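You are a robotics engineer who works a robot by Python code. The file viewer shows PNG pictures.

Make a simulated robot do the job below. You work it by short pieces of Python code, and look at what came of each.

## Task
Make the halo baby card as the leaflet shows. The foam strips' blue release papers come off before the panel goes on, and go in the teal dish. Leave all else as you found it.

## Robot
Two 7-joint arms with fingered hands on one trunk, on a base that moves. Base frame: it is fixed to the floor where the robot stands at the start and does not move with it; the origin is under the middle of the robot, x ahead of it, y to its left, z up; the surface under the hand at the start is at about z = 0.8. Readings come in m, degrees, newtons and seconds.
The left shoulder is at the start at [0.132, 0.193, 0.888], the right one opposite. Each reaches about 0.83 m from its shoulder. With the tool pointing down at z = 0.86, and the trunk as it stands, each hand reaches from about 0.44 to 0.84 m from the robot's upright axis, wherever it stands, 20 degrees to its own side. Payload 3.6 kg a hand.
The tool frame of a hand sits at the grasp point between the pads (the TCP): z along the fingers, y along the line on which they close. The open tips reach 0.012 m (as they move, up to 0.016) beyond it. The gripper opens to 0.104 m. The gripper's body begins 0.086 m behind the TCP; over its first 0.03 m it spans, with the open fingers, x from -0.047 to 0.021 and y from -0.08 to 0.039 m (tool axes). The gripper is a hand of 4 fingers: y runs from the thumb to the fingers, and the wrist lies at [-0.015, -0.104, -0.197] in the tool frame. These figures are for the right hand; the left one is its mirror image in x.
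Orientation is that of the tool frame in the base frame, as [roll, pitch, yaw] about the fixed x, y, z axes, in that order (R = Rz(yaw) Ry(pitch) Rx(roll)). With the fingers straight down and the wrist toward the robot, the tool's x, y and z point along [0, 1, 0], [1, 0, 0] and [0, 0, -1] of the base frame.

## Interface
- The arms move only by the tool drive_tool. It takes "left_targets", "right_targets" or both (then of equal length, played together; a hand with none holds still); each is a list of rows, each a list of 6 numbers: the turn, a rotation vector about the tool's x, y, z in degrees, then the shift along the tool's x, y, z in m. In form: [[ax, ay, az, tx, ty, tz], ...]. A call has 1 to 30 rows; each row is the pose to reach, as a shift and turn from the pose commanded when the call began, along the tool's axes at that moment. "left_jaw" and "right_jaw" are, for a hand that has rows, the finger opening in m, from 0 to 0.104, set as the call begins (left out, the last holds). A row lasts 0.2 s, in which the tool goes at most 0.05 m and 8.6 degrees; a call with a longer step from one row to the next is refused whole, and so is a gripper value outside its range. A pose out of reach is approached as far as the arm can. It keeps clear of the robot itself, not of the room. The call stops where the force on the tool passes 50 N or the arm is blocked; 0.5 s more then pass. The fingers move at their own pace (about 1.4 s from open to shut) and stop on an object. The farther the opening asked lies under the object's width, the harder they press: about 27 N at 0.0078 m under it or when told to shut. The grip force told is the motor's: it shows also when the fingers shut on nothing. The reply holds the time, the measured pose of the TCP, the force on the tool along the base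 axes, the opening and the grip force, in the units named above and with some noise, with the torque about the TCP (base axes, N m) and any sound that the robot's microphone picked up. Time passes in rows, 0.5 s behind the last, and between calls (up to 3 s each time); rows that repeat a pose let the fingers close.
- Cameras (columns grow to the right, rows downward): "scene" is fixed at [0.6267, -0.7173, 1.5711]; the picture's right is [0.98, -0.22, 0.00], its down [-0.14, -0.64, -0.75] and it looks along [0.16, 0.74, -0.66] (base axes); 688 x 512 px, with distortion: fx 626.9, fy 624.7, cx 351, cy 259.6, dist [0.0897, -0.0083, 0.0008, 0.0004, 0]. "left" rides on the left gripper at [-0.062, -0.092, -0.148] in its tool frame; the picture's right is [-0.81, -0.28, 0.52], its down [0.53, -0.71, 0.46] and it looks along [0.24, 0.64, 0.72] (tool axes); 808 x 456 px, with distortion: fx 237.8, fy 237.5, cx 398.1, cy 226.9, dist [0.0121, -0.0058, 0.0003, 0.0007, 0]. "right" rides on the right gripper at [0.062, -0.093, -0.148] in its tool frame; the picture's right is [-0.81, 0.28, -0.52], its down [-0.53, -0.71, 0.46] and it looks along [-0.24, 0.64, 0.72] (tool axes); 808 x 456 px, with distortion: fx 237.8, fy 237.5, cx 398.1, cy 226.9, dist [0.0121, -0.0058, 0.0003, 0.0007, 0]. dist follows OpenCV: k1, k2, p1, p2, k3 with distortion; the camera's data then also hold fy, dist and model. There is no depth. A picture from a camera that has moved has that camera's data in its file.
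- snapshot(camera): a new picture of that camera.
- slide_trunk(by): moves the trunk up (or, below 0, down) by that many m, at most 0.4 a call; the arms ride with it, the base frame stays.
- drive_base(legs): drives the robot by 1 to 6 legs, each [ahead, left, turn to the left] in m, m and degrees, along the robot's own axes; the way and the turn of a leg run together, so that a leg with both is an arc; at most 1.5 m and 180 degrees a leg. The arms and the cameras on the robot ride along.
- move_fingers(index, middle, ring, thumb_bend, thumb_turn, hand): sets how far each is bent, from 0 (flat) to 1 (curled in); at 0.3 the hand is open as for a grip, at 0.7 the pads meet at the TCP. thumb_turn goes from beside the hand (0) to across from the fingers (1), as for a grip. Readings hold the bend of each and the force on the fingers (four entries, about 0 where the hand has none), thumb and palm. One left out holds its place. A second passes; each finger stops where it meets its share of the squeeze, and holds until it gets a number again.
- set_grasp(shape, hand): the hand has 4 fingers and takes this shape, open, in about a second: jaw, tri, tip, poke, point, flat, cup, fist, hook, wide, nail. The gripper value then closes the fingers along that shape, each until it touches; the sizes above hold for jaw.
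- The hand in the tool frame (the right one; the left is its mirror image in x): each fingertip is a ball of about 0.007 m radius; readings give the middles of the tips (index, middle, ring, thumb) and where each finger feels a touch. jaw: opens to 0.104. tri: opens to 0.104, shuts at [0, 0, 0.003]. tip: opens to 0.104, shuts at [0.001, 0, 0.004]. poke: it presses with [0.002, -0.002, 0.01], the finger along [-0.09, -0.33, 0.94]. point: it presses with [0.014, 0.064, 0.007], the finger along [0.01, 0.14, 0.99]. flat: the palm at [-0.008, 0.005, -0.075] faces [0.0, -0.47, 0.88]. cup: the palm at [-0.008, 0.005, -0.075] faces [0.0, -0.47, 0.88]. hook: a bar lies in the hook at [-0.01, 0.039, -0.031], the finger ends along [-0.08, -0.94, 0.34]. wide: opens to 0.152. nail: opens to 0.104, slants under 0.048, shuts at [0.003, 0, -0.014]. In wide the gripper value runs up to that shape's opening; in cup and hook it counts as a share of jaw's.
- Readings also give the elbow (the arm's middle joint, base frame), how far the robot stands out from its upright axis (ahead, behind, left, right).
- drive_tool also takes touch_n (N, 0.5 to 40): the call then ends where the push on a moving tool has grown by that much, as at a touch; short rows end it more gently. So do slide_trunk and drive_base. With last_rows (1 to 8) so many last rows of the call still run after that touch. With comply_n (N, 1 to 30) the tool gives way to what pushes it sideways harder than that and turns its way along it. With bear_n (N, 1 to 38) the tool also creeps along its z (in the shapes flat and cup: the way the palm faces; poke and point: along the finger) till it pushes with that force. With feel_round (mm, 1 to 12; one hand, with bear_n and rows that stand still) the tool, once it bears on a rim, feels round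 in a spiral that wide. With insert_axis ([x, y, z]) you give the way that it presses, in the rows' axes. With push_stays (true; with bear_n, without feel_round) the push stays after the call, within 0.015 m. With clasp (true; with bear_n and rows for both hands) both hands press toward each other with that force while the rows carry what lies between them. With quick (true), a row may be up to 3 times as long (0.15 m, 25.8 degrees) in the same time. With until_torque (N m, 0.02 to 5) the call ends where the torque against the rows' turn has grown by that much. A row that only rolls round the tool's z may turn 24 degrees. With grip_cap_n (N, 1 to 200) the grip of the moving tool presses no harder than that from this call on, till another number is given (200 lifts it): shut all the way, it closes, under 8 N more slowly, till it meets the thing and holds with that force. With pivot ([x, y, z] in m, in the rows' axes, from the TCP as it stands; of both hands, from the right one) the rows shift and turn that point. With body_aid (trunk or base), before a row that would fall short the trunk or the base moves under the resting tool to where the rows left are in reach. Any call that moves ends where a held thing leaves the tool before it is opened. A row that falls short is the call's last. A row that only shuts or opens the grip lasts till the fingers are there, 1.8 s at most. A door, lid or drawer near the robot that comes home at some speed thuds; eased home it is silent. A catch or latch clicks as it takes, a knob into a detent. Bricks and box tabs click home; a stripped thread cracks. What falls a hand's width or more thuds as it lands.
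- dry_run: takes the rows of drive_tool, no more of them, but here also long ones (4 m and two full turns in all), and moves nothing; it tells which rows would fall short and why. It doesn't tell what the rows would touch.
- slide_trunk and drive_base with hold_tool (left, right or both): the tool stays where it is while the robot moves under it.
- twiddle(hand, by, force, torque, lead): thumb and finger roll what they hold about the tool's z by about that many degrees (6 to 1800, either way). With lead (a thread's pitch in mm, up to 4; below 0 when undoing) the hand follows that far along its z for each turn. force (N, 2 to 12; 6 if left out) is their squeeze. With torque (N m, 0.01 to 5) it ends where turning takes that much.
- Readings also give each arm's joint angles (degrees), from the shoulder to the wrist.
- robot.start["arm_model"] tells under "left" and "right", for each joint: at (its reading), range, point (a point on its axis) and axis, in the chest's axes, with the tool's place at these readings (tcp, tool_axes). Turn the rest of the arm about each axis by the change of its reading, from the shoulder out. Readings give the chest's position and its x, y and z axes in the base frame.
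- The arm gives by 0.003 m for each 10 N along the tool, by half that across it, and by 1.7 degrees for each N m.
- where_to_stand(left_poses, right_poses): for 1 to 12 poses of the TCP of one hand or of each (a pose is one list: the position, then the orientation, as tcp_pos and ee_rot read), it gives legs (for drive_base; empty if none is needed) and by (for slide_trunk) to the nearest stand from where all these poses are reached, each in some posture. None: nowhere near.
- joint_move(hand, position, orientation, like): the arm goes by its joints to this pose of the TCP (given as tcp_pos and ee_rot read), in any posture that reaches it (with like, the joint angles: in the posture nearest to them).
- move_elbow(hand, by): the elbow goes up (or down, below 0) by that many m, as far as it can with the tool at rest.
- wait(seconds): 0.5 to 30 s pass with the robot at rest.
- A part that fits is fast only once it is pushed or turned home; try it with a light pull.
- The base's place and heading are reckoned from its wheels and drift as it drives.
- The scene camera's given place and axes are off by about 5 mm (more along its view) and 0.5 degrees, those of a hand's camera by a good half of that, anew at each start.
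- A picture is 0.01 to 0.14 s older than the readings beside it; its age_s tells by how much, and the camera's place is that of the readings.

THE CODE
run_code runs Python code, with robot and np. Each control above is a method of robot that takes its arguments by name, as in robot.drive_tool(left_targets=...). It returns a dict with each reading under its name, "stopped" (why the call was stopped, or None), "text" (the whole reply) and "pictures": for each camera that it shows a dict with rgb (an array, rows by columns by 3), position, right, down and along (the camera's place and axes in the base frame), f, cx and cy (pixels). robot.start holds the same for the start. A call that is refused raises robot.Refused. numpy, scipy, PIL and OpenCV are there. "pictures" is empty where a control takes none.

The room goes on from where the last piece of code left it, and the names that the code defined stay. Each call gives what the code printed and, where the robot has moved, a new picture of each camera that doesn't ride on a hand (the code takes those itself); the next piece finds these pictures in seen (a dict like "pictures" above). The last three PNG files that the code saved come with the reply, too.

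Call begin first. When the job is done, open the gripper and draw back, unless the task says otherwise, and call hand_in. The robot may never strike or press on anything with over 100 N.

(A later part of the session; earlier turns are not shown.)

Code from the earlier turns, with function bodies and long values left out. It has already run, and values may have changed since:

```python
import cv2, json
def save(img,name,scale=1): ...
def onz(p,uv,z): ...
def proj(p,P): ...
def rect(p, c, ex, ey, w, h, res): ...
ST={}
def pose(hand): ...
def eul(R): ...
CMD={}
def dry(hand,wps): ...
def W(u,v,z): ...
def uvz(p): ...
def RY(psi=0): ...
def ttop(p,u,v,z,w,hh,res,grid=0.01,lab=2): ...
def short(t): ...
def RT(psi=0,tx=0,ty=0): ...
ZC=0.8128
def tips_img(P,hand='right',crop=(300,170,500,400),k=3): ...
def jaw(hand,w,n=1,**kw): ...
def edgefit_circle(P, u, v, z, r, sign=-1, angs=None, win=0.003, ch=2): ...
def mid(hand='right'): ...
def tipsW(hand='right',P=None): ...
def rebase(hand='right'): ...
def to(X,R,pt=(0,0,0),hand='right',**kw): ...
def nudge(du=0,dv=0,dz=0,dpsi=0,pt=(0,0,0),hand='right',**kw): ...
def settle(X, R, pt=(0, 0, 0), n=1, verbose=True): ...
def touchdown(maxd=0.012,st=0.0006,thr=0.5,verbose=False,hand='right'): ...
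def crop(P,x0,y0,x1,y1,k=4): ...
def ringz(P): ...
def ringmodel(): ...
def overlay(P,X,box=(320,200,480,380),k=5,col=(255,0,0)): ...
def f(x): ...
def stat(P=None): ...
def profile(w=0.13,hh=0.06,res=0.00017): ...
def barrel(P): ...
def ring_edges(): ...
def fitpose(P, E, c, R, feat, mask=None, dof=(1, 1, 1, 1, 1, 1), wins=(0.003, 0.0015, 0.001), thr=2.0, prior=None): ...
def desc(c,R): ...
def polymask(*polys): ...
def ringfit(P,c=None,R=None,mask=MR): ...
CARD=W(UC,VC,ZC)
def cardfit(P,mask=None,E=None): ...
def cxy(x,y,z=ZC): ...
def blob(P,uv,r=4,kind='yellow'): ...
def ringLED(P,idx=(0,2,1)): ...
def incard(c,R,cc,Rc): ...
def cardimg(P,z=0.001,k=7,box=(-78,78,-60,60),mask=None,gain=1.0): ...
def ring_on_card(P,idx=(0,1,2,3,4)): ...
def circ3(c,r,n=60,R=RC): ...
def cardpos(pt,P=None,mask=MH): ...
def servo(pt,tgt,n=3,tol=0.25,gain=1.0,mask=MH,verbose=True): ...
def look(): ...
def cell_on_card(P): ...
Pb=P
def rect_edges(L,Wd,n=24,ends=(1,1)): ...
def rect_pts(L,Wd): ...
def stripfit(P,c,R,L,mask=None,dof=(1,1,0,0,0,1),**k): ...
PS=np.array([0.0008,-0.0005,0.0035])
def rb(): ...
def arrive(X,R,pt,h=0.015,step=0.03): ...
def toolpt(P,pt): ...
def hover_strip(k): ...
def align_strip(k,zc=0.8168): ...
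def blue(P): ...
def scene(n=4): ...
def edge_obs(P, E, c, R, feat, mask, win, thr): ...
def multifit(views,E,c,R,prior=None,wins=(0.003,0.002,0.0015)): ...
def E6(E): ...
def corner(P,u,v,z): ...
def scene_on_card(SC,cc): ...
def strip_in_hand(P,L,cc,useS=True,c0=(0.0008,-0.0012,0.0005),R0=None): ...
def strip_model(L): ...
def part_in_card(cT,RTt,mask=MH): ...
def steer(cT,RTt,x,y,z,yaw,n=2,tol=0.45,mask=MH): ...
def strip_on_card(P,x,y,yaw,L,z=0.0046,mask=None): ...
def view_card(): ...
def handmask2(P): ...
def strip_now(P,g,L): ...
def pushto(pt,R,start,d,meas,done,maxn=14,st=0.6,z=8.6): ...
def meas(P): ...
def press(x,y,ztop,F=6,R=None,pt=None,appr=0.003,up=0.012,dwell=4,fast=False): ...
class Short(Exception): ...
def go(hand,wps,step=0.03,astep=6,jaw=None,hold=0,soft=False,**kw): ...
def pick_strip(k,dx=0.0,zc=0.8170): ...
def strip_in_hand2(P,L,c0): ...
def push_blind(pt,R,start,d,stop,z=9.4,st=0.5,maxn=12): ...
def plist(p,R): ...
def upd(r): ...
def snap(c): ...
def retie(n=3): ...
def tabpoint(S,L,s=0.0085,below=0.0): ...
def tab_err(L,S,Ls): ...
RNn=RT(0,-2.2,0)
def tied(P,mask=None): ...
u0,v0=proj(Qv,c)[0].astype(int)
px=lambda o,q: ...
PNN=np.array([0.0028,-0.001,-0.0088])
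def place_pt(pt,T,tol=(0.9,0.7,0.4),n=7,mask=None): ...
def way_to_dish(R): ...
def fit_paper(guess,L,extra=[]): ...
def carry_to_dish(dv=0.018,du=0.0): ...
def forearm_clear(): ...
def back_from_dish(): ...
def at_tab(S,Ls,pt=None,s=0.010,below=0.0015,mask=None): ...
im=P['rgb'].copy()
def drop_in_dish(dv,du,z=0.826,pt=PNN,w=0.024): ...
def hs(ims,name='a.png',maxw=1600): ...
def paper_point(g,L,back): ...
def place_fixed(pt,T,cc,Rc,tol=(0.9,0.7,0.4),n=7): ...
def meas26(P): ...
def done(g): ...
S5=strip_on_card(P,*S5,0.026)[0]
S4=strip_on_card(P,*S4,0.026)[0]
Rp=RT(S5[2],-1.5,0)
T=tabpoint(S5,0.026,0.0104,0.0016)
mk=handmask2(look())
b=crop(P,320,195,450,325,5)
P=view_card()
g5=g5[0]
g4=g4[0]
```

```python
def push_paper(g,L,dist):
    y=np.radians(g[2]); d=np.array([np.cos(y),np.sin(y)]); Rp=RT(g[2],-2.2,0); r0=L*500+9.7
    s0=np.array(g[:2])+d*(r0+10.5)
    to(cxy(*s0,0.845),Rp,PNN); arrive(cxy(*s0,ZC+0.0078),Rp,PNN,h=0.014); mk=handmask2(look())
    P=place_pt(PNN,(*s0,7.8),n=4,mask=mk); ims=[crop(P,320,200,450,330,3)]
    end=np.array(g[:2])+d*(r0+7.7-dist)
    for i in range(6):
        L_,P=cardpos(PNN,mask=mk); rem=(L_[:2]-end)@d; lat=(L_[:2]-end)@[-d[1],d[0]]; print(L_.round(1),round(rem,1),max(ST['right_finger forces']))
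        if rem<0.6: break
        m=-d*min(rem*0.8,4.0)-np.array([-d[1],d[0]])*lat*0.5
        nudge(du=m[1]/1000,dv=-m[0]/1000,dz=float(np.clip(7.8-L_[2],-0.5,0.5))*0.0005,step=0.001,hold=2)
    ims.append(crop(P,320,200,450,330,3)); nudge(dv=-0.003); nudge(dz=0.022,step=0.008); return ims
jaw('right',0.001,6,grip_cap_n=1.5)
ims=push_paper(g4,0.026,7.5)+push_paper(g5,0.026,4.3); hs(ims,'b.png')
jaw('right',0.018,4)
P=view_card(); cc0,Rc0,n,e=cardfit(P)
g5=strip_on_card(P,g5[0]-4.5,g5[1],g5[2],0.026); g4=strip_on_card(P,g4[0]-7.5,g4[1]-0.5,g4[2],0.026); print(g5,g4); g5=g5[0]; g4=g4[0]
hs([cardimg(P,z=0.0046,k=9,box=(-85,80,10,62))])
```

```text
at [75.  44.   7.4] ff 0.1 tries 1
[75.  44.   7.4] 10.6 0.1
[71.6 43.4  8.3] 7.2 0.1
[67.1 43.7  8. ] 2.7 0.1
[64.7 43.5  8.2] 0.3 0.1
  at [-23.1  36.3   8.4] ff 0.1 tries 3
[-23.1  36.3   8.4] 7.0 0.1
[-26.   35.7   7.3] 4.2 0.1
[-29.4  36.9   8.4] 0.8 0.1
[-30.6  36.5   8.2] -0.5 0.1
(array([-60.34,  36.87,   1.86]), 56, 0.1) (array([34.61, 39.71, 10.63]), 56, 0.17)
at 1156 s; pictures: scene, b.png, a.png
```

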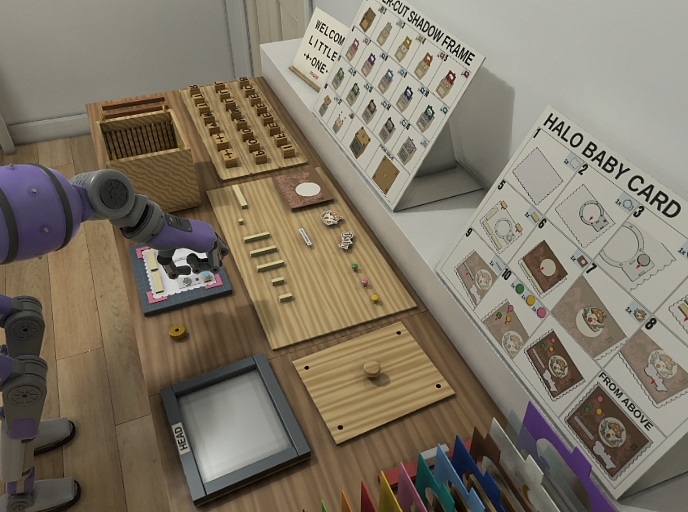

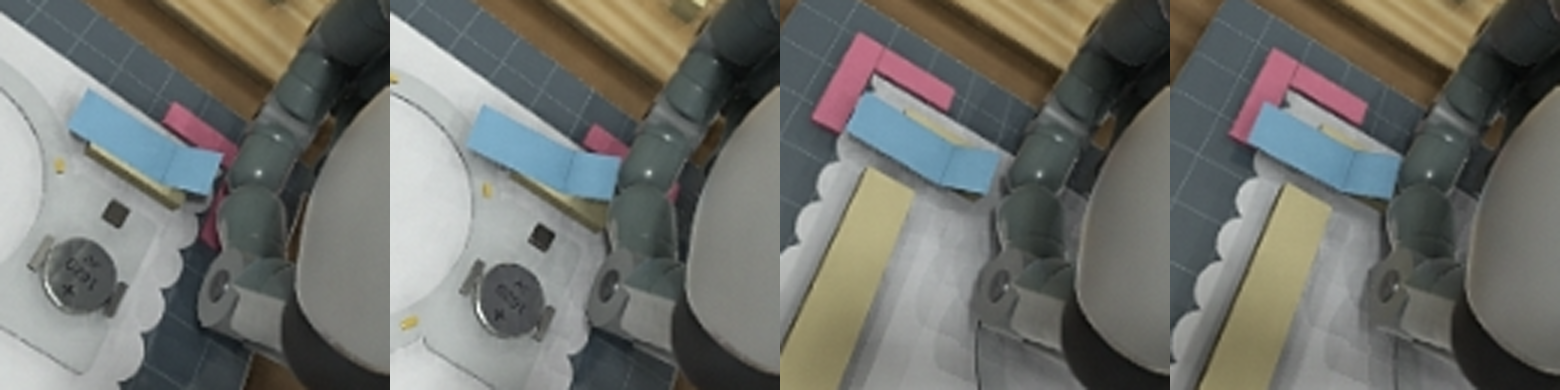

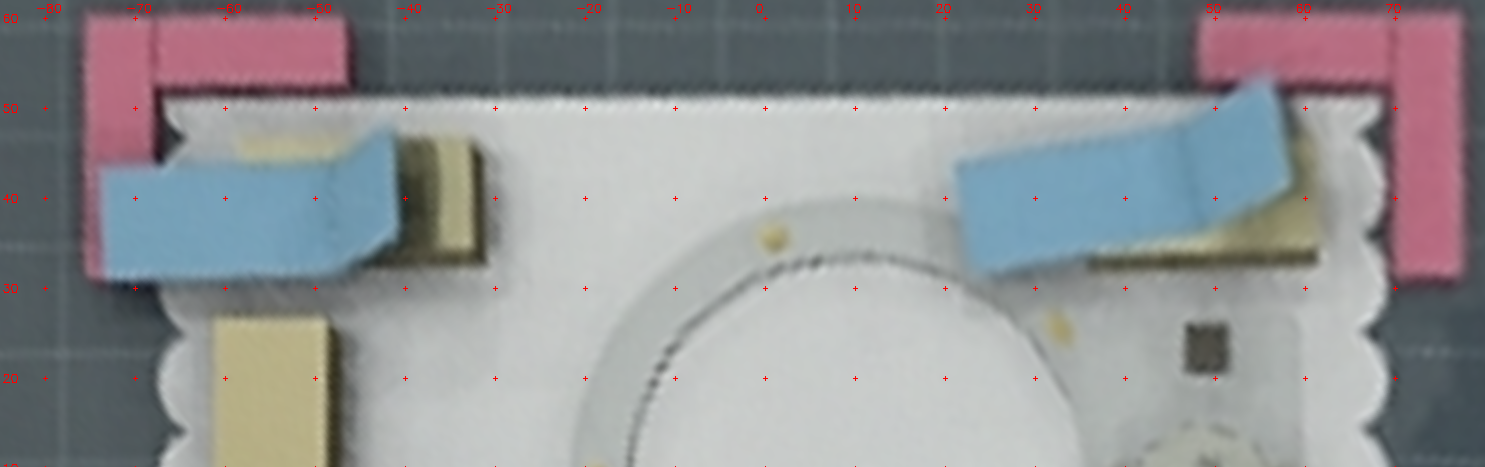

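```python
def nail_paper(g,L,back,yaw,z=3.6,fixed=None):
    q=paper_point(g,L,back); Rq=RT(yaw,-2.2,0)
    to(cxy(*q,0.845),Rq,PNN); arrive(cxy(*q,ZC+0.004),Rq,PNN,h=0.012); P=look(); mk=handmask2(P)
    cc,Rc,n,e=cardfit(P,mk); print(uvz(cc-CARD)*1000,n,round(e,2))
    if fixed is not None: cc,Rc=fixed
    P=place_fixed(PNN,(*q,8.5),cc,Rc,n=3); P=place_fixed(PNN,(*q,z),cc,Rc,n=6); stat(); return P
def nail_close():
    r=jaw('right',0.002,9,grip_cap_n=1.5); stat(); P=look(); ims=[crop(P,350,225,440,315,5)]
    if not r['stopped']:
        r=nudge(dz=0.008,step=0.002); stat(); P=look(); ims.append(crop(P,350,225,440,315,5))
        r=nudge(dz=0.03,step=0.008); stat()
    return ims
P=nail_paper(g4,0.026,5.8,8,z=3.8); hs([crop(P,350,225,440,315,5)])
```

```text
[-0.7347  1.001  -0.3514] 245 0.11
  at [27.7 37.9  9. ] ff 0.1 tries 2
  at [27.2 38.2  3.4] ff 0.1 tries 5
w 0.0185 ff [0.1, 0.1, 0.0, 0.0, 0.0, 0.0] F [0.2, -0.14, 0.05] touch None
at 1164 s; pictures: scene, a.png
```

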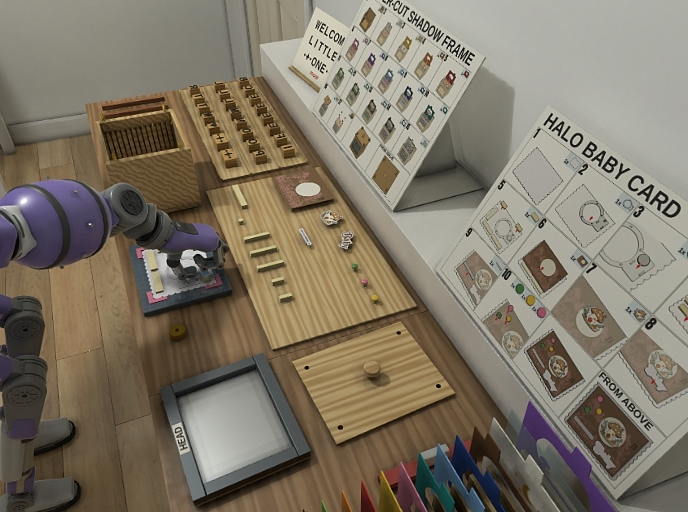

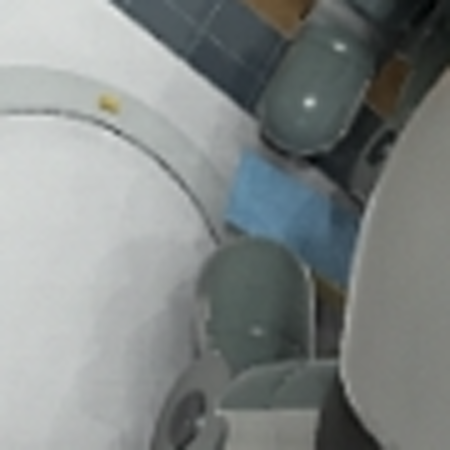

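```python
ims=nail_close(); hs(ims,'b.png')
if min(ST['right_finger forces'][0],ST['right_finger forces'][4])>0.8:
    carry_to_dish(dv=0.01,du=-0.0)
    upd(robot.move_elbow(hand='right',by=0.1)); CMD.clear(); P=rb(); print(forearm_clear()); stat()
    P=drop_in_dish(0.014,-0.004,z=0.826)
```

```text
w 0.0051 ff [4.0, 0.0, 0.1, 0.1, 3.0, 0.0] F [-0.02, -0.03, 0.18] touch [[0.0008, 0.0039, -0.0074], [0.0042, -0.0081, -0.0089]] 
w 0.0051 ff [4.2, 0.1, 0.1, 0.0, 2.9, 0.0] F [-0.02, -0.03, 0.18] touch [[0.0006, 0.0042, -0.0078], [0.0041, -0.0079, -0.0093]] 
w 0.0051 ff [4.3, 0.0, 0.0, 0.0, 2.8, 0.1] F [-0.02, -0.03, 0.18] touch [[0.0013, 0.0043, -0.0084], [0.0041, -0.0082, -0.0089]] 
w 0.0051 ff [4.4, 0.1, 0.0, 0.1, 3.0, 0.0] F [-0.02, -0.03, 0.18] touch [[0.0011, 0.0049, -0.0087], [0.0042, -0.0083, -0.0089]] 
0.223
w 0.005 ff [4.2, 0.1, 0.0, 0.0, 2.8, 0.1] F [-0.02, -0.03, 0.18] touch [[0.001, 0.003, -0.0079], [0.0042, -0.0077, -0.0089]] 
0.162
None 0.12
w 0.005 ff [4.4, 0.1, 0.1, 0.0, 2.8, 0.0] F [-0.02, -0.03, 0.18] touch [[0.0011, 0.004, -0.0086], [0.0037, -0.0079, -0.0092]] 
None 0.084
w 0.005 ff [4.4, 0.0, 0.0, 0.1, 2.9, 0.1] F [-0.02, -0.03, 0.18] touch [[0.0008, 0.0038, -0.0082], [0.0037, -0.0081, -0.0089]] 
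w 0.0242 ff [0.0, 0.1, 0.0, 0.0, 0.1, 0.0] F [-0.05, 0.15, -0.13] touch None
at 1189 s; pictures: scene, b.png, a.png
```

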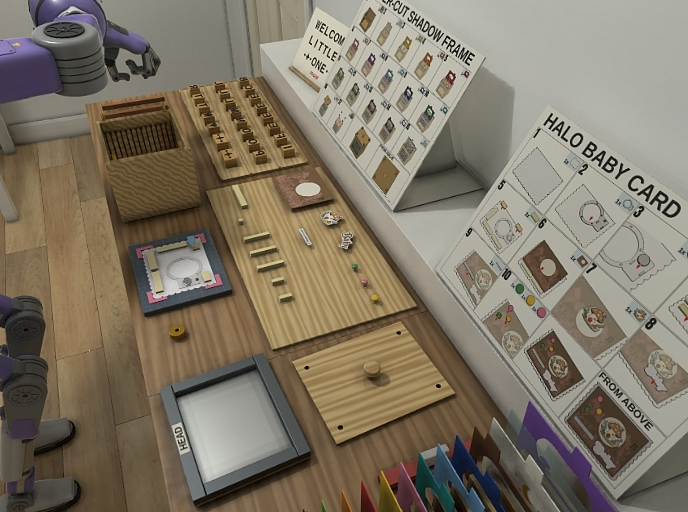

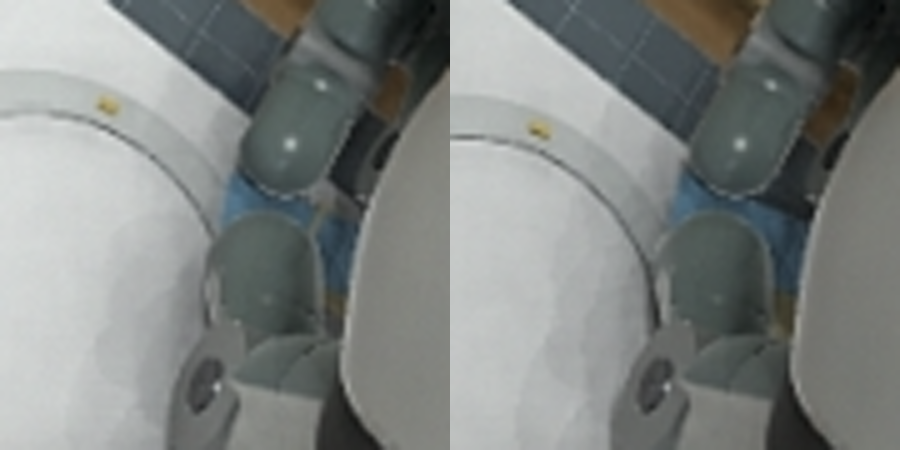

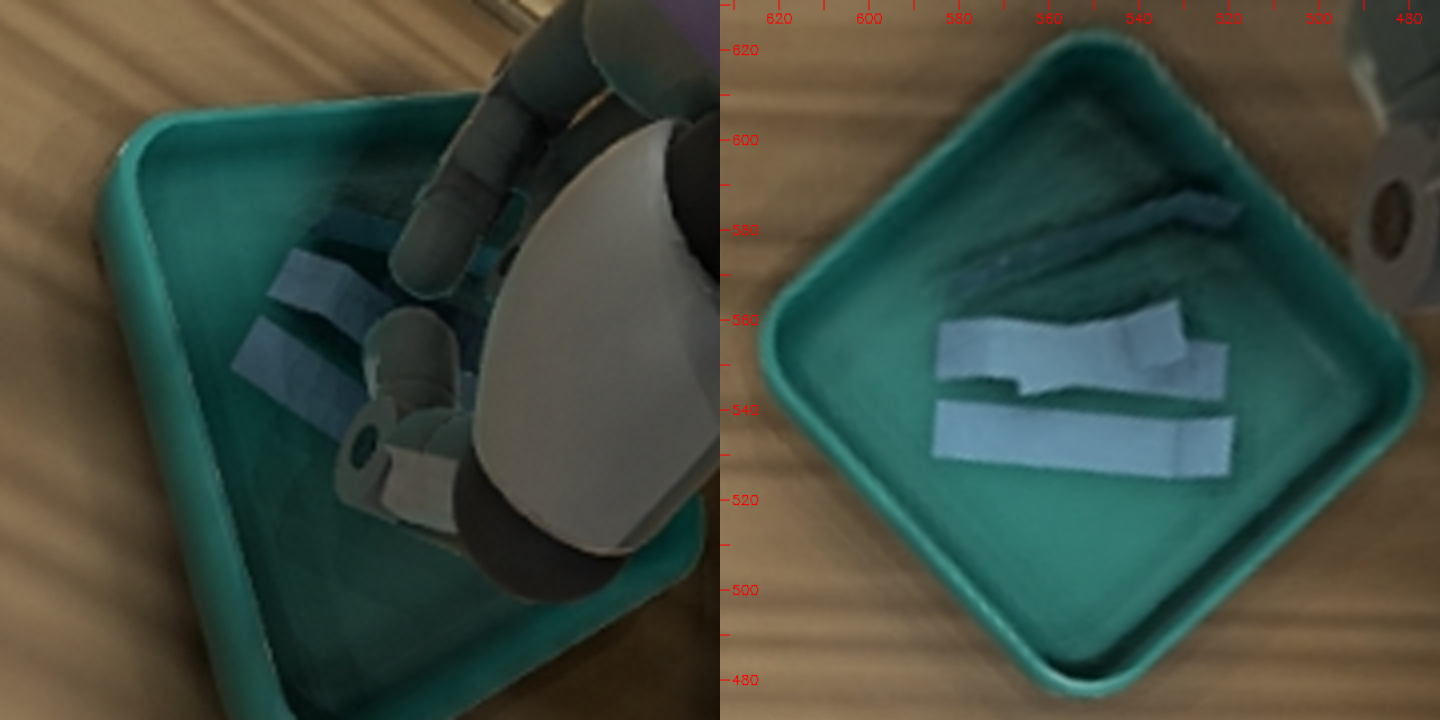

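```python
back_from_dish(); jaw('right',0.018,3,grip_cap_n=1.5)
to(cxy(-30,45,0.85),RNn,PNN,hold=2); P=rb(); mk=handmask2(P); fx=cardfit(P,mk); print(uvz(fx[0]-CARD)*1000,fx[2:])
print(strip_on_card(P,*g5,0.026,mask=mk))
P=nail_paper(g5,0.026,5.2,-1.5,z=3.5,fixed=fx[:2]); hs([crop(P,350,225,440,315,5)])
```

```text
[-0.9964  0.8352  0.5145] (191, 0.10815174533542786)
(array([-60.64,  36.95,   1.37]), 56, 0.1)
[-0.6109  1.8215  0.7654] 134 0.11
  at [-67.8  37.    9.3] ff 0.1 tries 2
  at [-68.4  37.8   3.5] ff 0.1 tries 5
w 0.0187 ff [0.0, 0.0, 0.1, 0.0, 0.1, 0.1] F [-0.36, 0.29, 0.37] touch None
at 1204 s; pictures: scene, a.png
```

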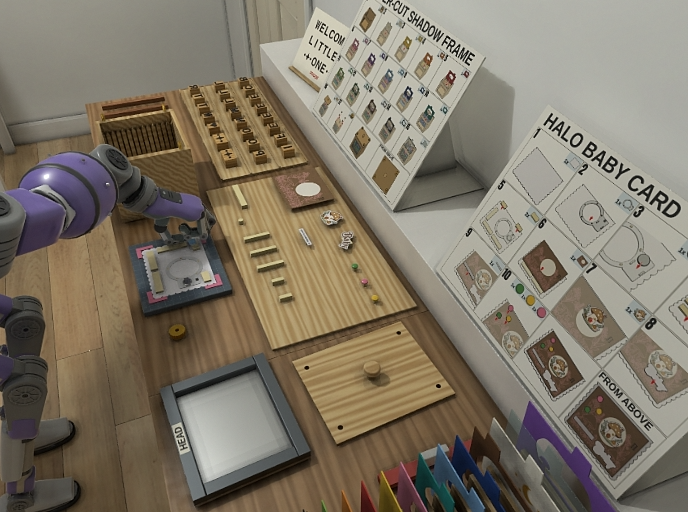

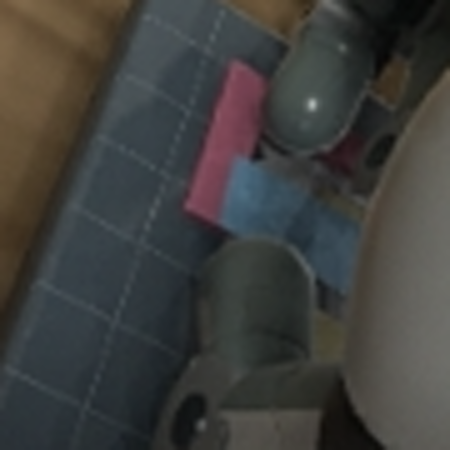

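```python
nudge(dz=-0.0003,hold=2); stat()
ims=nail_close(); hs(ims,'b.png')
if min(ST['right_finger forces'][0],ST['right_finger forces'][4])>0.8:
    r=to(W(0.59,0.12,0.875),RY(0),step=0.015,astep=4)
    carry_to_dish(dv=0.01,du=-0.01)
    upd(robot.move_elbow(hand='right',by=0.1)); CMD.clear(); P=rb(); print(forearm_clear()); stat()
    P=drop_in_dish(0.012,-0.018,z=0.826)
```

```text
w 0.0187 ff [0.1, 0.0, 0.0, 0.0, 0.0, 0.0] F [-0.25, 0.17, -0.14] touch None 
w 0.0047 ff [5.2, 0.1, 0.1, 0.0, 4.5, 0.0] F [0.03, -0.14, 0.02] touch [[0.0025, 0.0031, -0.0076], [0.0043, -0.0089, -0.0077]] 
w 0.0046 ff [5.8, 0.0, 0.0, 0.0, 4.6, 0.1] F [0.03, -0.14, 0.02] touch [[0.0012, 0.003, -0.0077], [0.0052, -0.0087, -0.0074]] 
w 0.0046 ff [5.7, 0.0, 0.0, 0.0, 4.5, 0.0] F [0.03, -0.14, 0.02] touch [[0.0022, 0.0039, -0.0087], [0.0057, -0.0093, -0.0081]] 
w 0.0046 ff [4.8, 0.0, 0.0, 0.0, 4.0, 0.1] F [0.03, -0.14, 0.02] touch [[0.0026, 0.003, -0.0081], [0.0055, -0.0089, -0.0084]] 
0.226
w 0.0046 ff [4.5, 0.0, 0.1, 0.0, 3.7, 0.0] F [0.03, -0.14, 0.02] touch [[0.0018, 0.0038, -0.008], [0.005, -0.0089, -0.0079]] 
0.159
None 0.116
w 0.0046 ff [4.2, 0.0, 0.0, 0.1, 3.6, 0.0] F [0.03, -0.14, 0.02] touch [[0.0019, 0.0035, -0.0081], [0.0054, -0.0095, -0.0077]] 
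None 0.081
w 0.0046 ff [4.1, 0.1, 0.0, 0.0, 3.4, 0.0] F [0.03, -0.14, 0.02] touch [[0.002, 0.0031, -0.0087], [0.0048, -0.0084, -0.0079]] 
w 0.024 ff [0.1, 0.0, 0.0, 0.0, 0.1, 0.1] F [0.1, -0.14, 0.04] touch None
at 1229 s; pictures: scene, b.png, a.png
```

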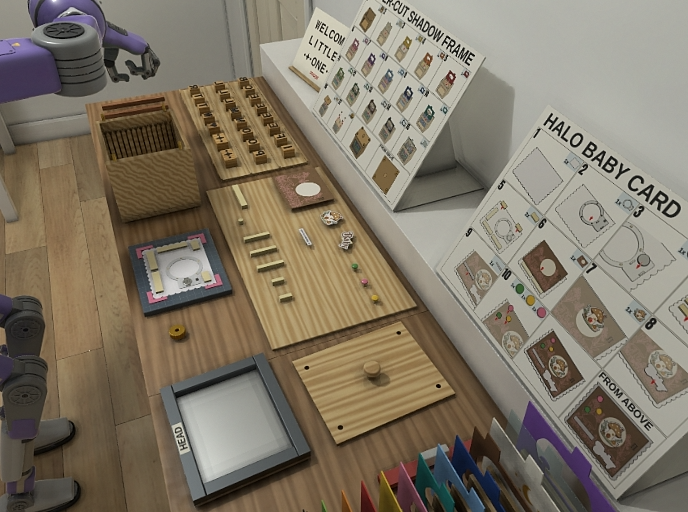

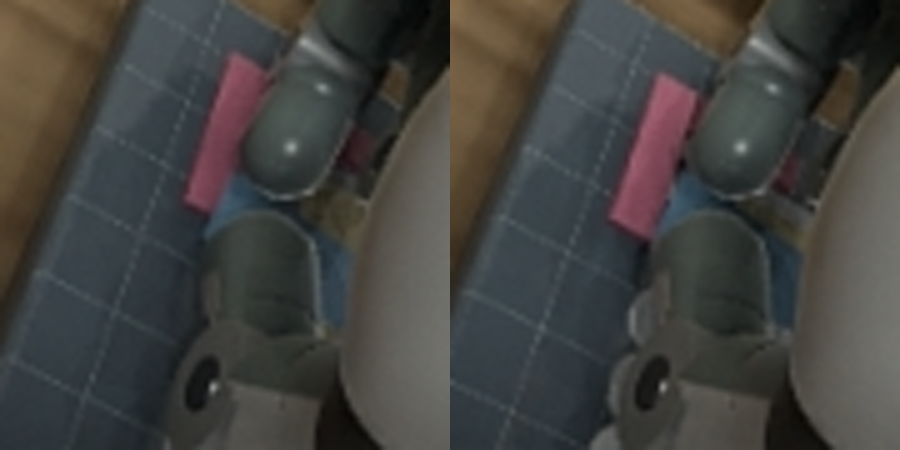

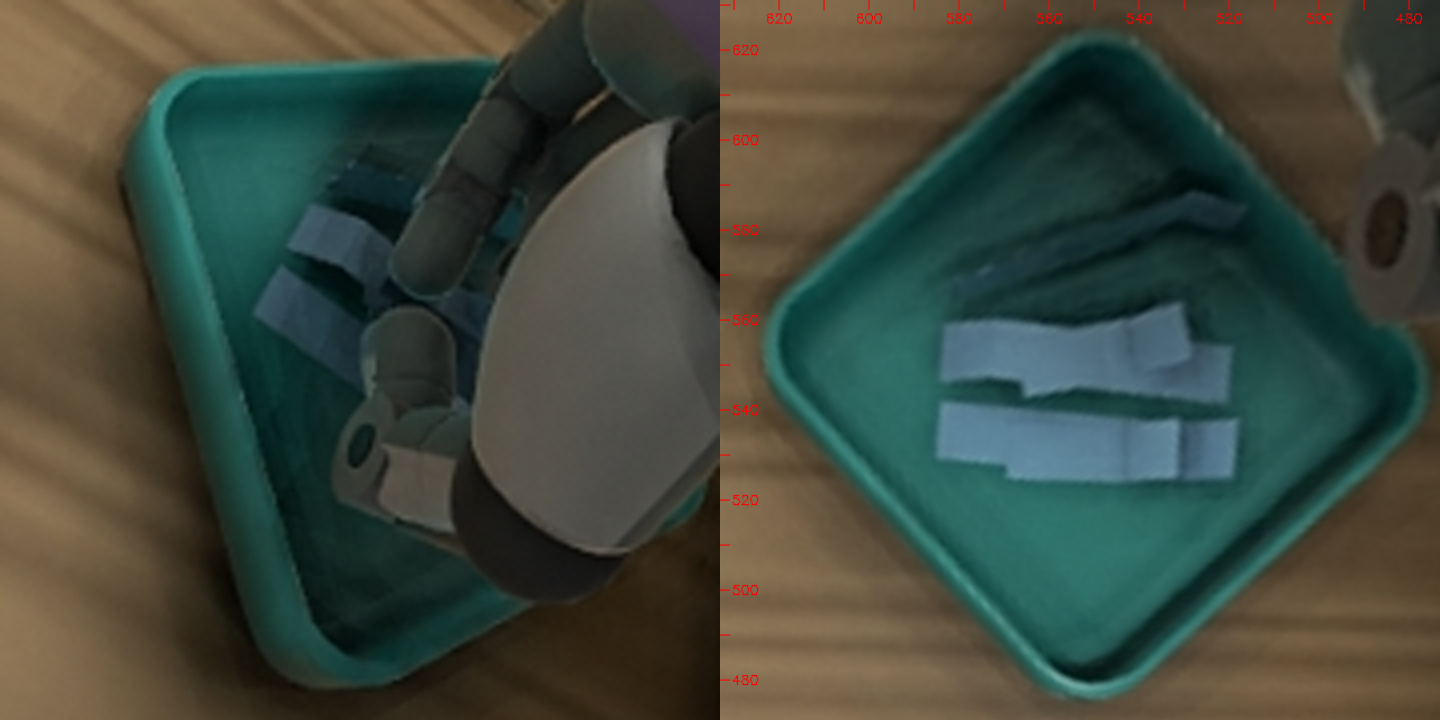

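```python
back_from_dish()
P=view_card(); a=cardimg(P,z=0.0045,k=5)
to(W(0.70,0.10,0.90),RY(0)); to(W(0.80,0.125,0.885),RY(0),hold=2); Pa=look()
b=ttop(Pa,0.812,0.24,0.8158,0.17,0.14,0.0002); hs([a,b]); save(Pa['rgb'],'b.png',1.9)
```

```text
at 1238 s; pictures: scene, a.png, b.png
```

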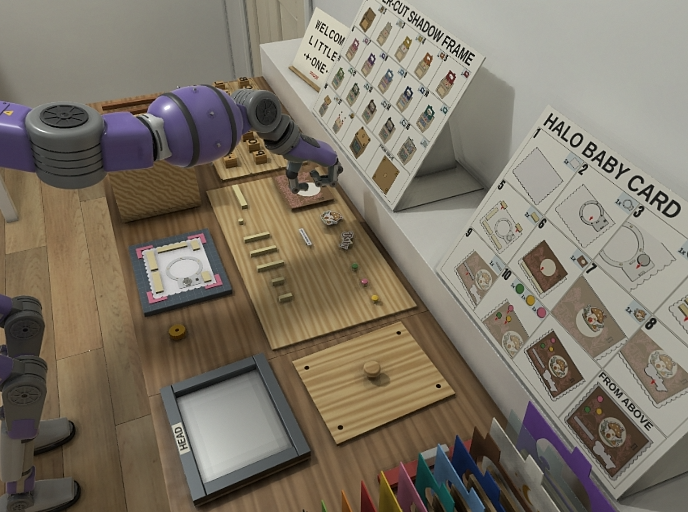

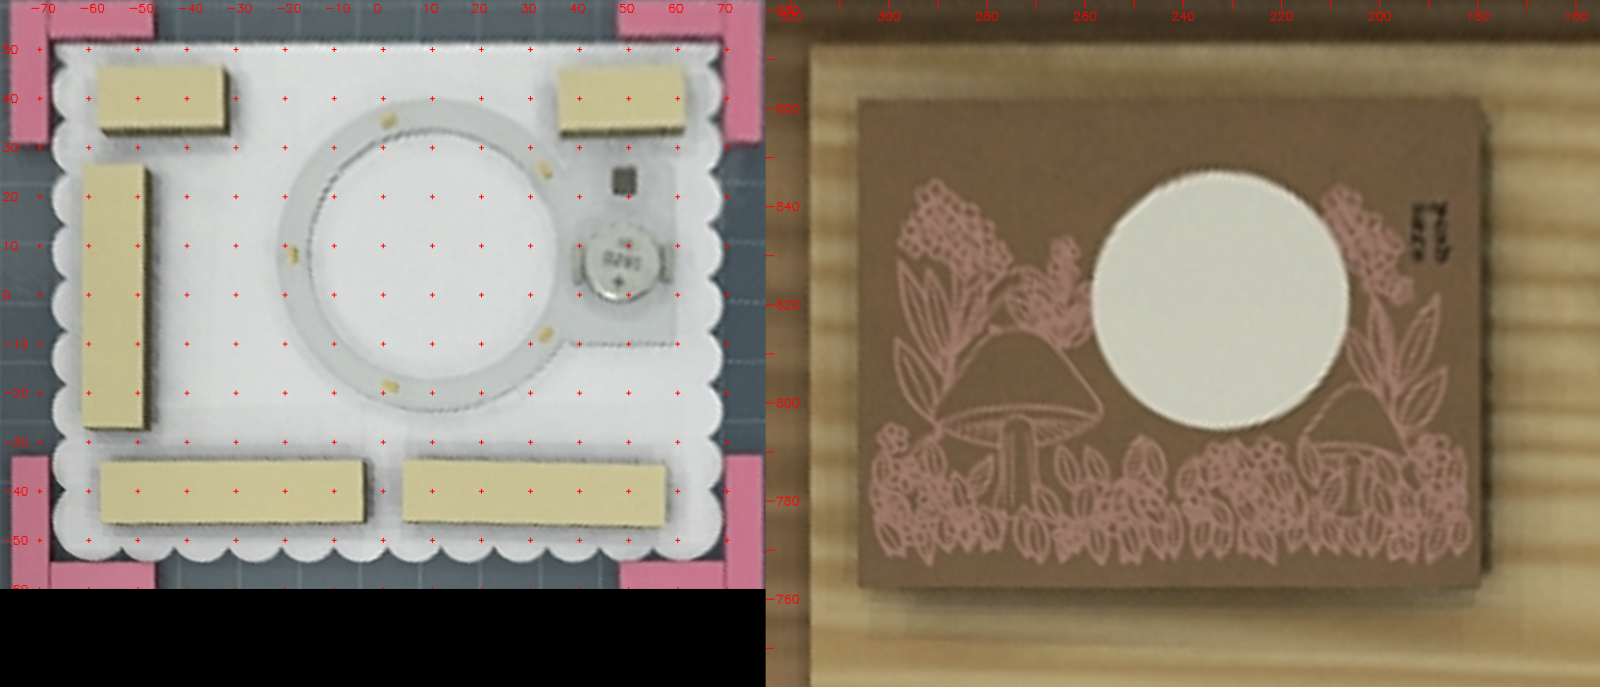

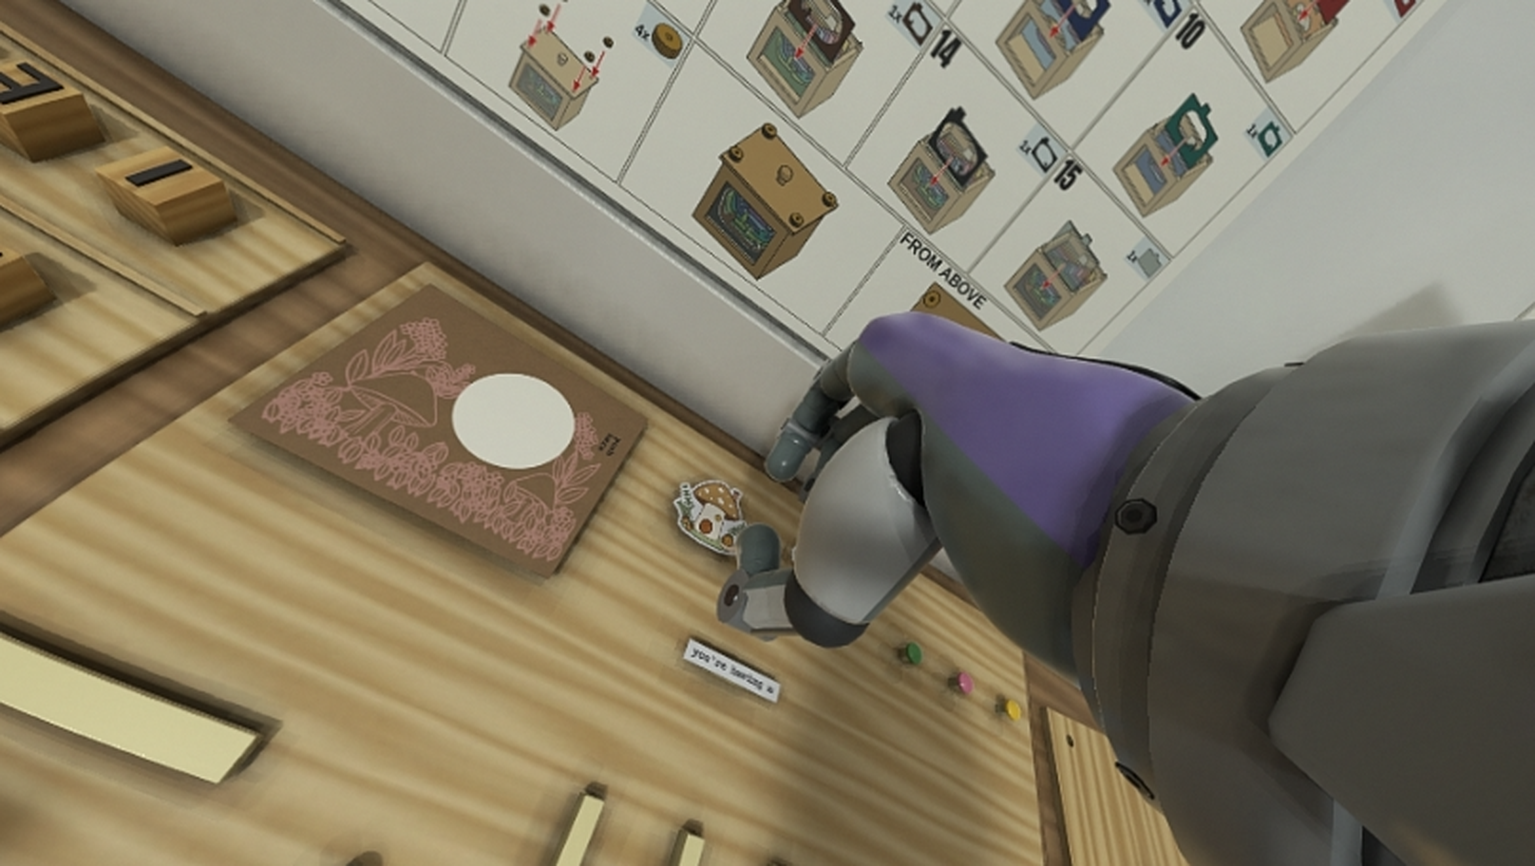

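```python
def avg(n=4):
    P=look(); P['rgb']=np.mean([P['rgb']]+[snap('right')['rgb'] for i in range(n-1)],0).astype(np.uint8); return P
to(W(0.70,0.15,0.88),RT(0,0,0)); 
to(W(0.68,0.15,0.85),RT(0,-20,0),hold=2); Pb=avg(); print(uvz(Pb['position']))
u0,v0=proj(Pb,W(0.7625,0.243,0.8158))[0].astype(int)
im=crop(Pb,u0-110,max(v0-100,0),u0+110,v0+70,7); im=np.clip(im.astype(float)*1.5,0,255).astype(np.uint8); save(im,'a.png')
```

```text
Traceback (most recent call last):
  File "code153", line 4, in <module>
    to(W(0.68,0.15,0.85),RT(0,-20,0),hold=2); Pb=avg(); print(uvz(Pb['position']))
    ~~^^^^^^^^^^^^^^^^^^^^^^^^^^^^^^^^^^^^^^
  File "code24", line 12, in to
    return quiet(go,hand,(np.array(X)-R@np.array(pt),R),**kw)
  File "code11", line 11, in quiet
    with contextlib.redirect_stdout(b): r=f(*a,**k)
                                          ~^^^^^^^^
  File "code75", line 10, in go
    if 'every row' not in t: raise Short(short(t))
                             ^^^^^^^^^^^^^^^^^^^^^
Short: right hand would fall short: row 1 (row 1: joint 5 at its end (1 is at the shoulder); short by 0.003 m and 2.0 degrees; another posture of the arm reaches the last pose; with body_aid the robot looks for a place from which the rows are in reach)
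at 1239 s; pictures: scene
```

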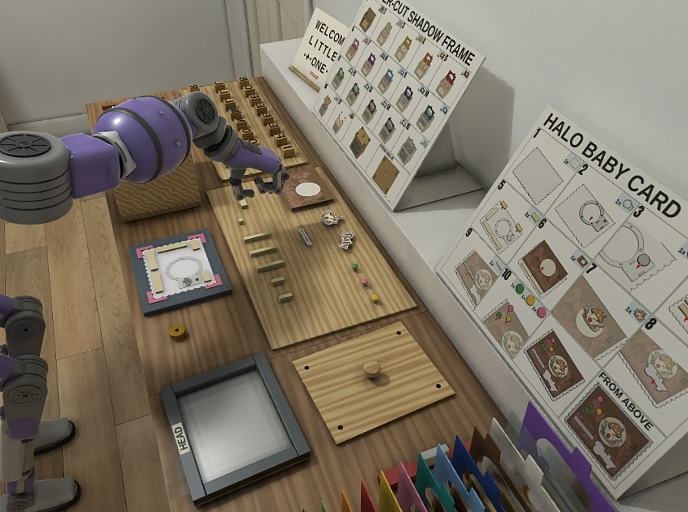

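```python
to(W(0.66,0.10,0.84),RT(0,0,0),hold=2); Pb=avg(); print(uvz(Pb['position']))
u0,v0=proj(Pb,W(0.7625,0.243,0.8158))[0].astype(int)
im=crop(Pb,u0-110,max(v0-100,0),u0+110,v0+70,7); im=np.clip(im.astype(float)*1.4,0,255).astype(np.uint8); save(im,'a.png')
# ledge profile: edges along v in both views
for Q in (Pa,Pb): print(uvz(Q['position']))
Q=scene(6); save(np.clip(crop(Q,260,150,360,230,12)*1.2,0,255).astype(np.uint8),'b.png')
```

```text
[0.5672 0.1634 0.989 ]
[0.7064 0.1885 1.0328]
[0.5672 0.1634 0.989 ]
at 1240 s; pictures: scene, a.png, b.png
```

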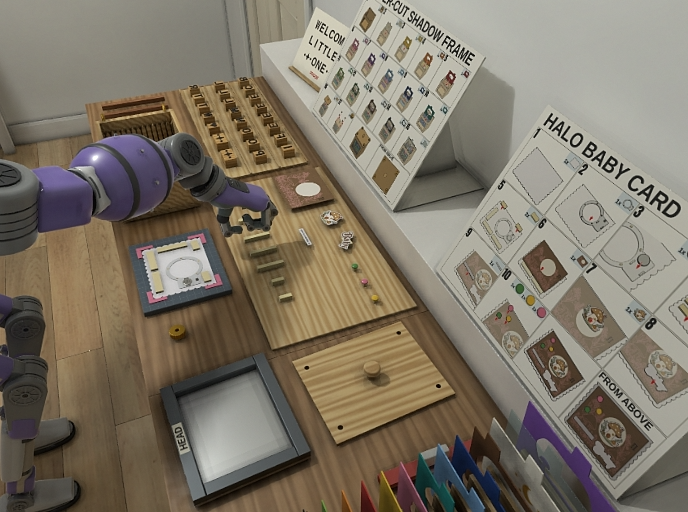

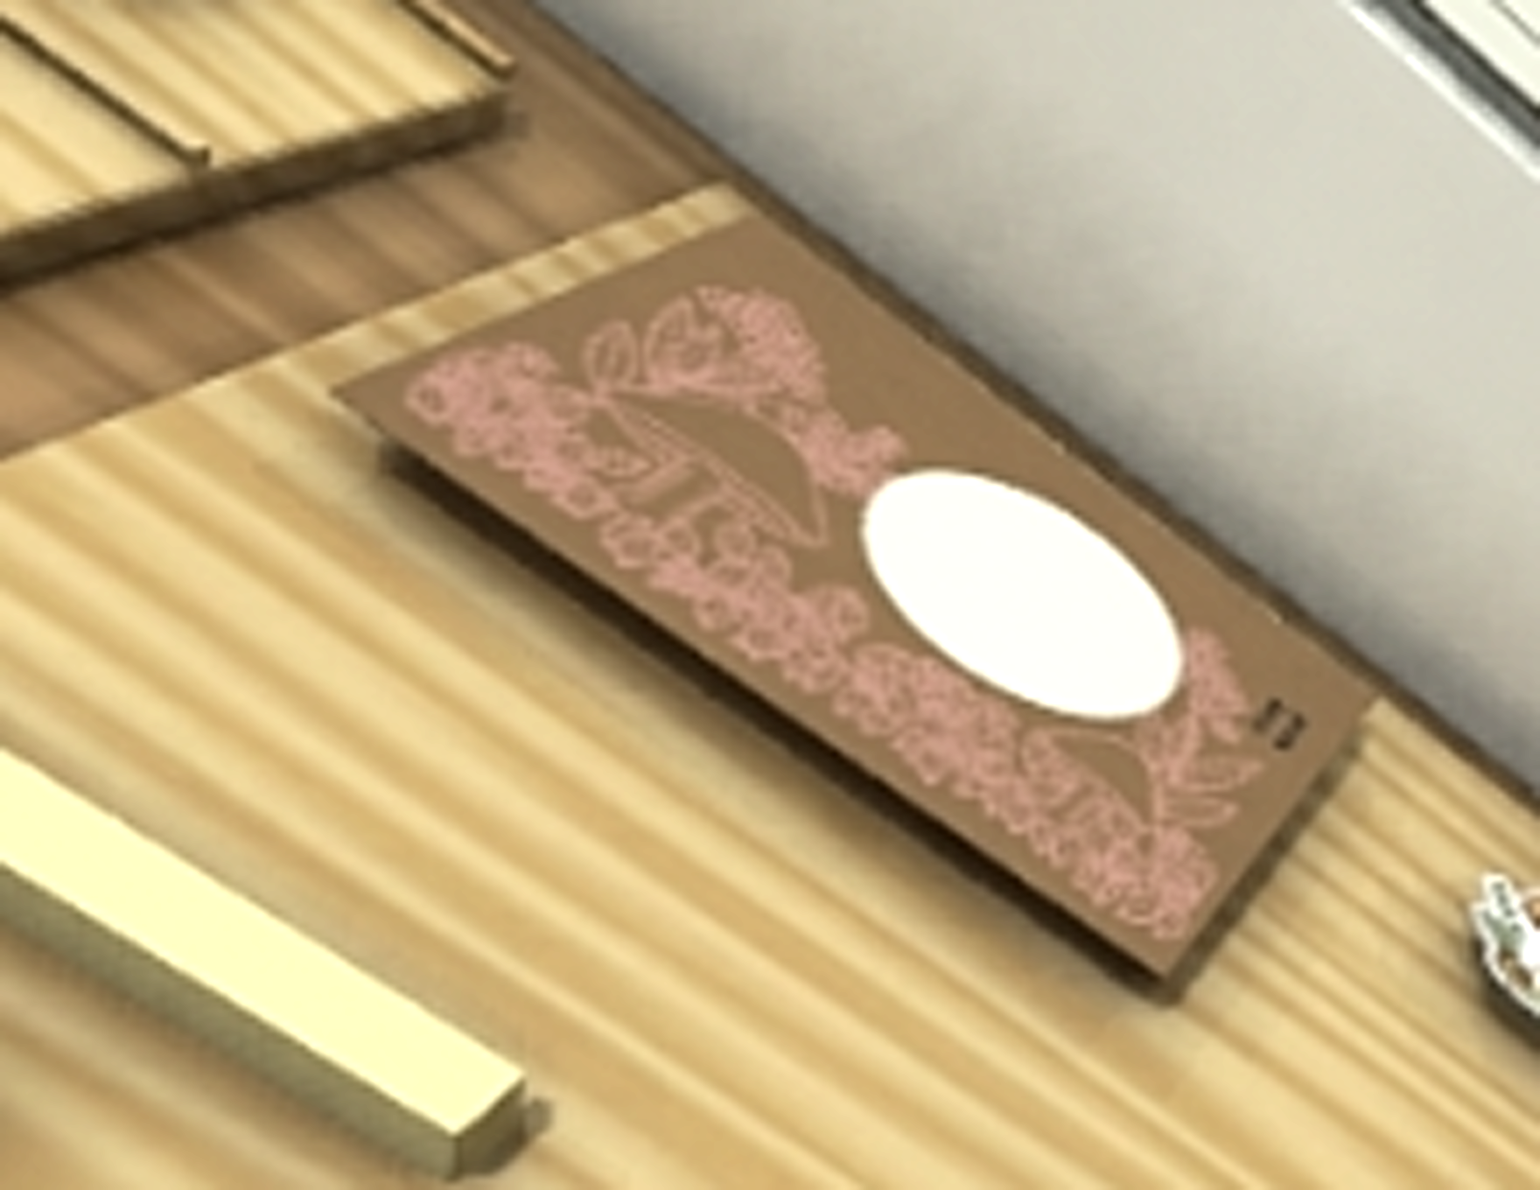

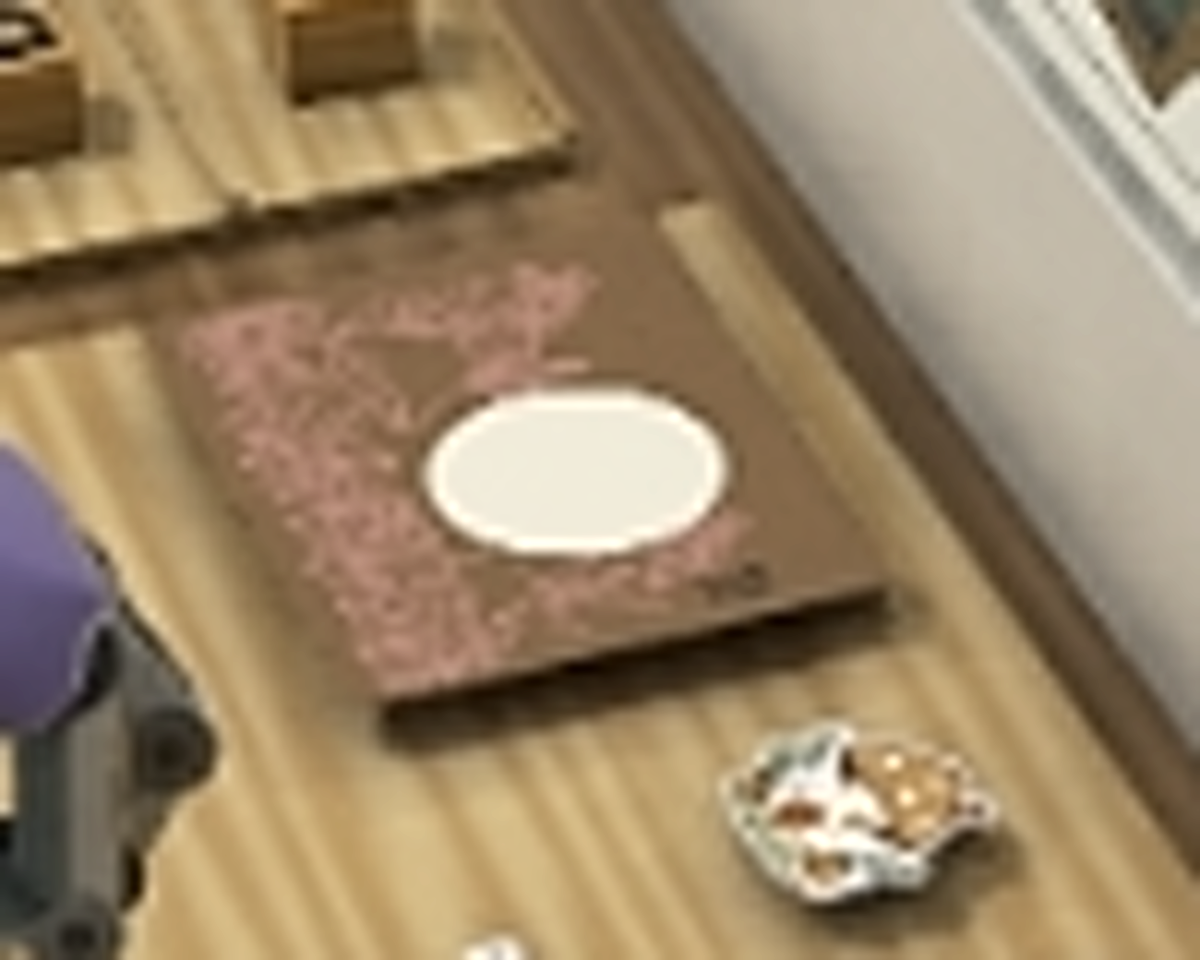

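```python
for q in ((600,60),(1540,812)): print('ledge foot',uvz(onz(Pb,(u0-110+q[0]/7,max(v0-100,0)+q[1]/7),0.7995)))
to(W(0.60,0.0,0.95),RY(0))
Sc=snap('scene'); X=W(0.58,-0.17,1.10)
for ty in (35,25,15,0,-15,-25,-35):
    Rr=RT(0,0,ty); print(ty,round(float(np.degrees(np.arccos(abs(Rr[:,0]@(X-Sc['position'])/np.linalg.norm(X-Sc['position'])))))),short(dry('right',[(X,Rr)]))[:80])
print(proj(Sc,X))
```

```text
ledge foot [0.8969 0.3554 0.7995]
ledge foot [0.8938 0.141  0.7995]
35 71 right hand would fall short: row 1 (row 1: joint 7 at its end (1 is at the shoul
25 61 right hand would fall short: row 1 (row 1: joint 7 at its end (1 is at the shoul
15 51 right hand would fall short: row 1 (row 1: joint 7 at its end (1 is at the shoul
0 37 right hand would fall short: row 1 (row 1: joint 7 at its end (1 is at the shoul
-15 22 right hand would fall short: row 1 (row 1: joint 7 at its end (1 is at the shoul
-25 13 right hand would fall short: row 1 (row 1: joint 7 at its end (1 is at the shoul
-35 7 every row is in reach
[[216.664  212.2176]]
at 1242 s; pictures: scene
```

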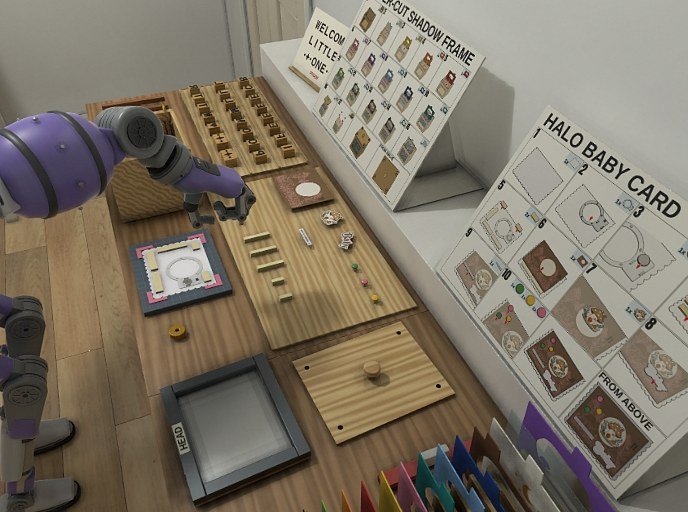

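```python
Rr=RT(0,0,-35); X=W(0.66,-0.17,1.10)
to(X,Rr,step=0.03,hold=2)
ims=[]
def side(lbl):
    Q=scene(6); p,R=pose('right'); im=rect(Q,p+R@np.array([0,0,-0.04]),R[:,1],R[:,2],0.17,0.13,0.00033).copy()
    for t in ST['right_fingertips']: cv2.circle(im,(int(im.shape[1]/2+t[1]/0.00033),int(im.shape[0]/2+(t[2]+0.04)/0.00033)),2,(255,0,0),-1)
    cv2.putText(im,lbl,(5,20),0,0.6,(255,0,0),2); print(lbl,ST['right_fingertips'],ST['right_grip_width'],{k:v for k,v in ST.items() if 'bend' in k and k.startswith('right')}); return np.clip(im*1.3,0,255).astype(np.uint8)
for sh in ('jaw','tri','wide','nail'):
    upd(robot.set_grasp(shape=sh,hand='right')); CMD.clear(); jaw('right',0.098,5,grip_cap_n=10); ims.append(side(sh))
save(np.vstack([np.hstack(ims[:2]),np.hstack(ims[2:])]),'a.png',1.4)
```

```text
jaw [[0.0053, 0.0564, 0.0043], [-0.0107, 0.0561, 0.0041], [-0.0271, 0.0569, 0.0002], [-0.0001, -0.0569, 0.0024]] 0.0955 {'right_bend': [0.33, 0.32, 0.32, 0.32, 0.97]}
tri [[0.0079, 0.0511, 0.0049], [-0.0088, 0.0558, 0.0043], [-0.0247, -0.0065, -0.0553], [-0.0003, -0.0563, 0.0024]] 0.0956 {'right_bend': [0.34, 0.32, 0.95, 0.35, 0.98]}
wide [[0.0061, 0.055, 0.0037], [-0.0114, 0.0561, 0.0037], [-0.0273, 0.0571, 0.0017], [0.0002, -0.0571, 0.0013]] 0.0978 {'right_bend': [0.33, 0.32, 0.32, 0.33, 0.97]}
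nail [[-0.0007, 0.0556, 0.0033], [-0.0088, -0.0034, -0.0467], [-0.0246, -0.0063, -0.0548], [0.0, -0.057, 0.0034]] 0.0937 {'right_bend': [0.33, 0.93, 0.95, 0.32, 0.97]}
at 1254 s; pictures: scene, a.png
```

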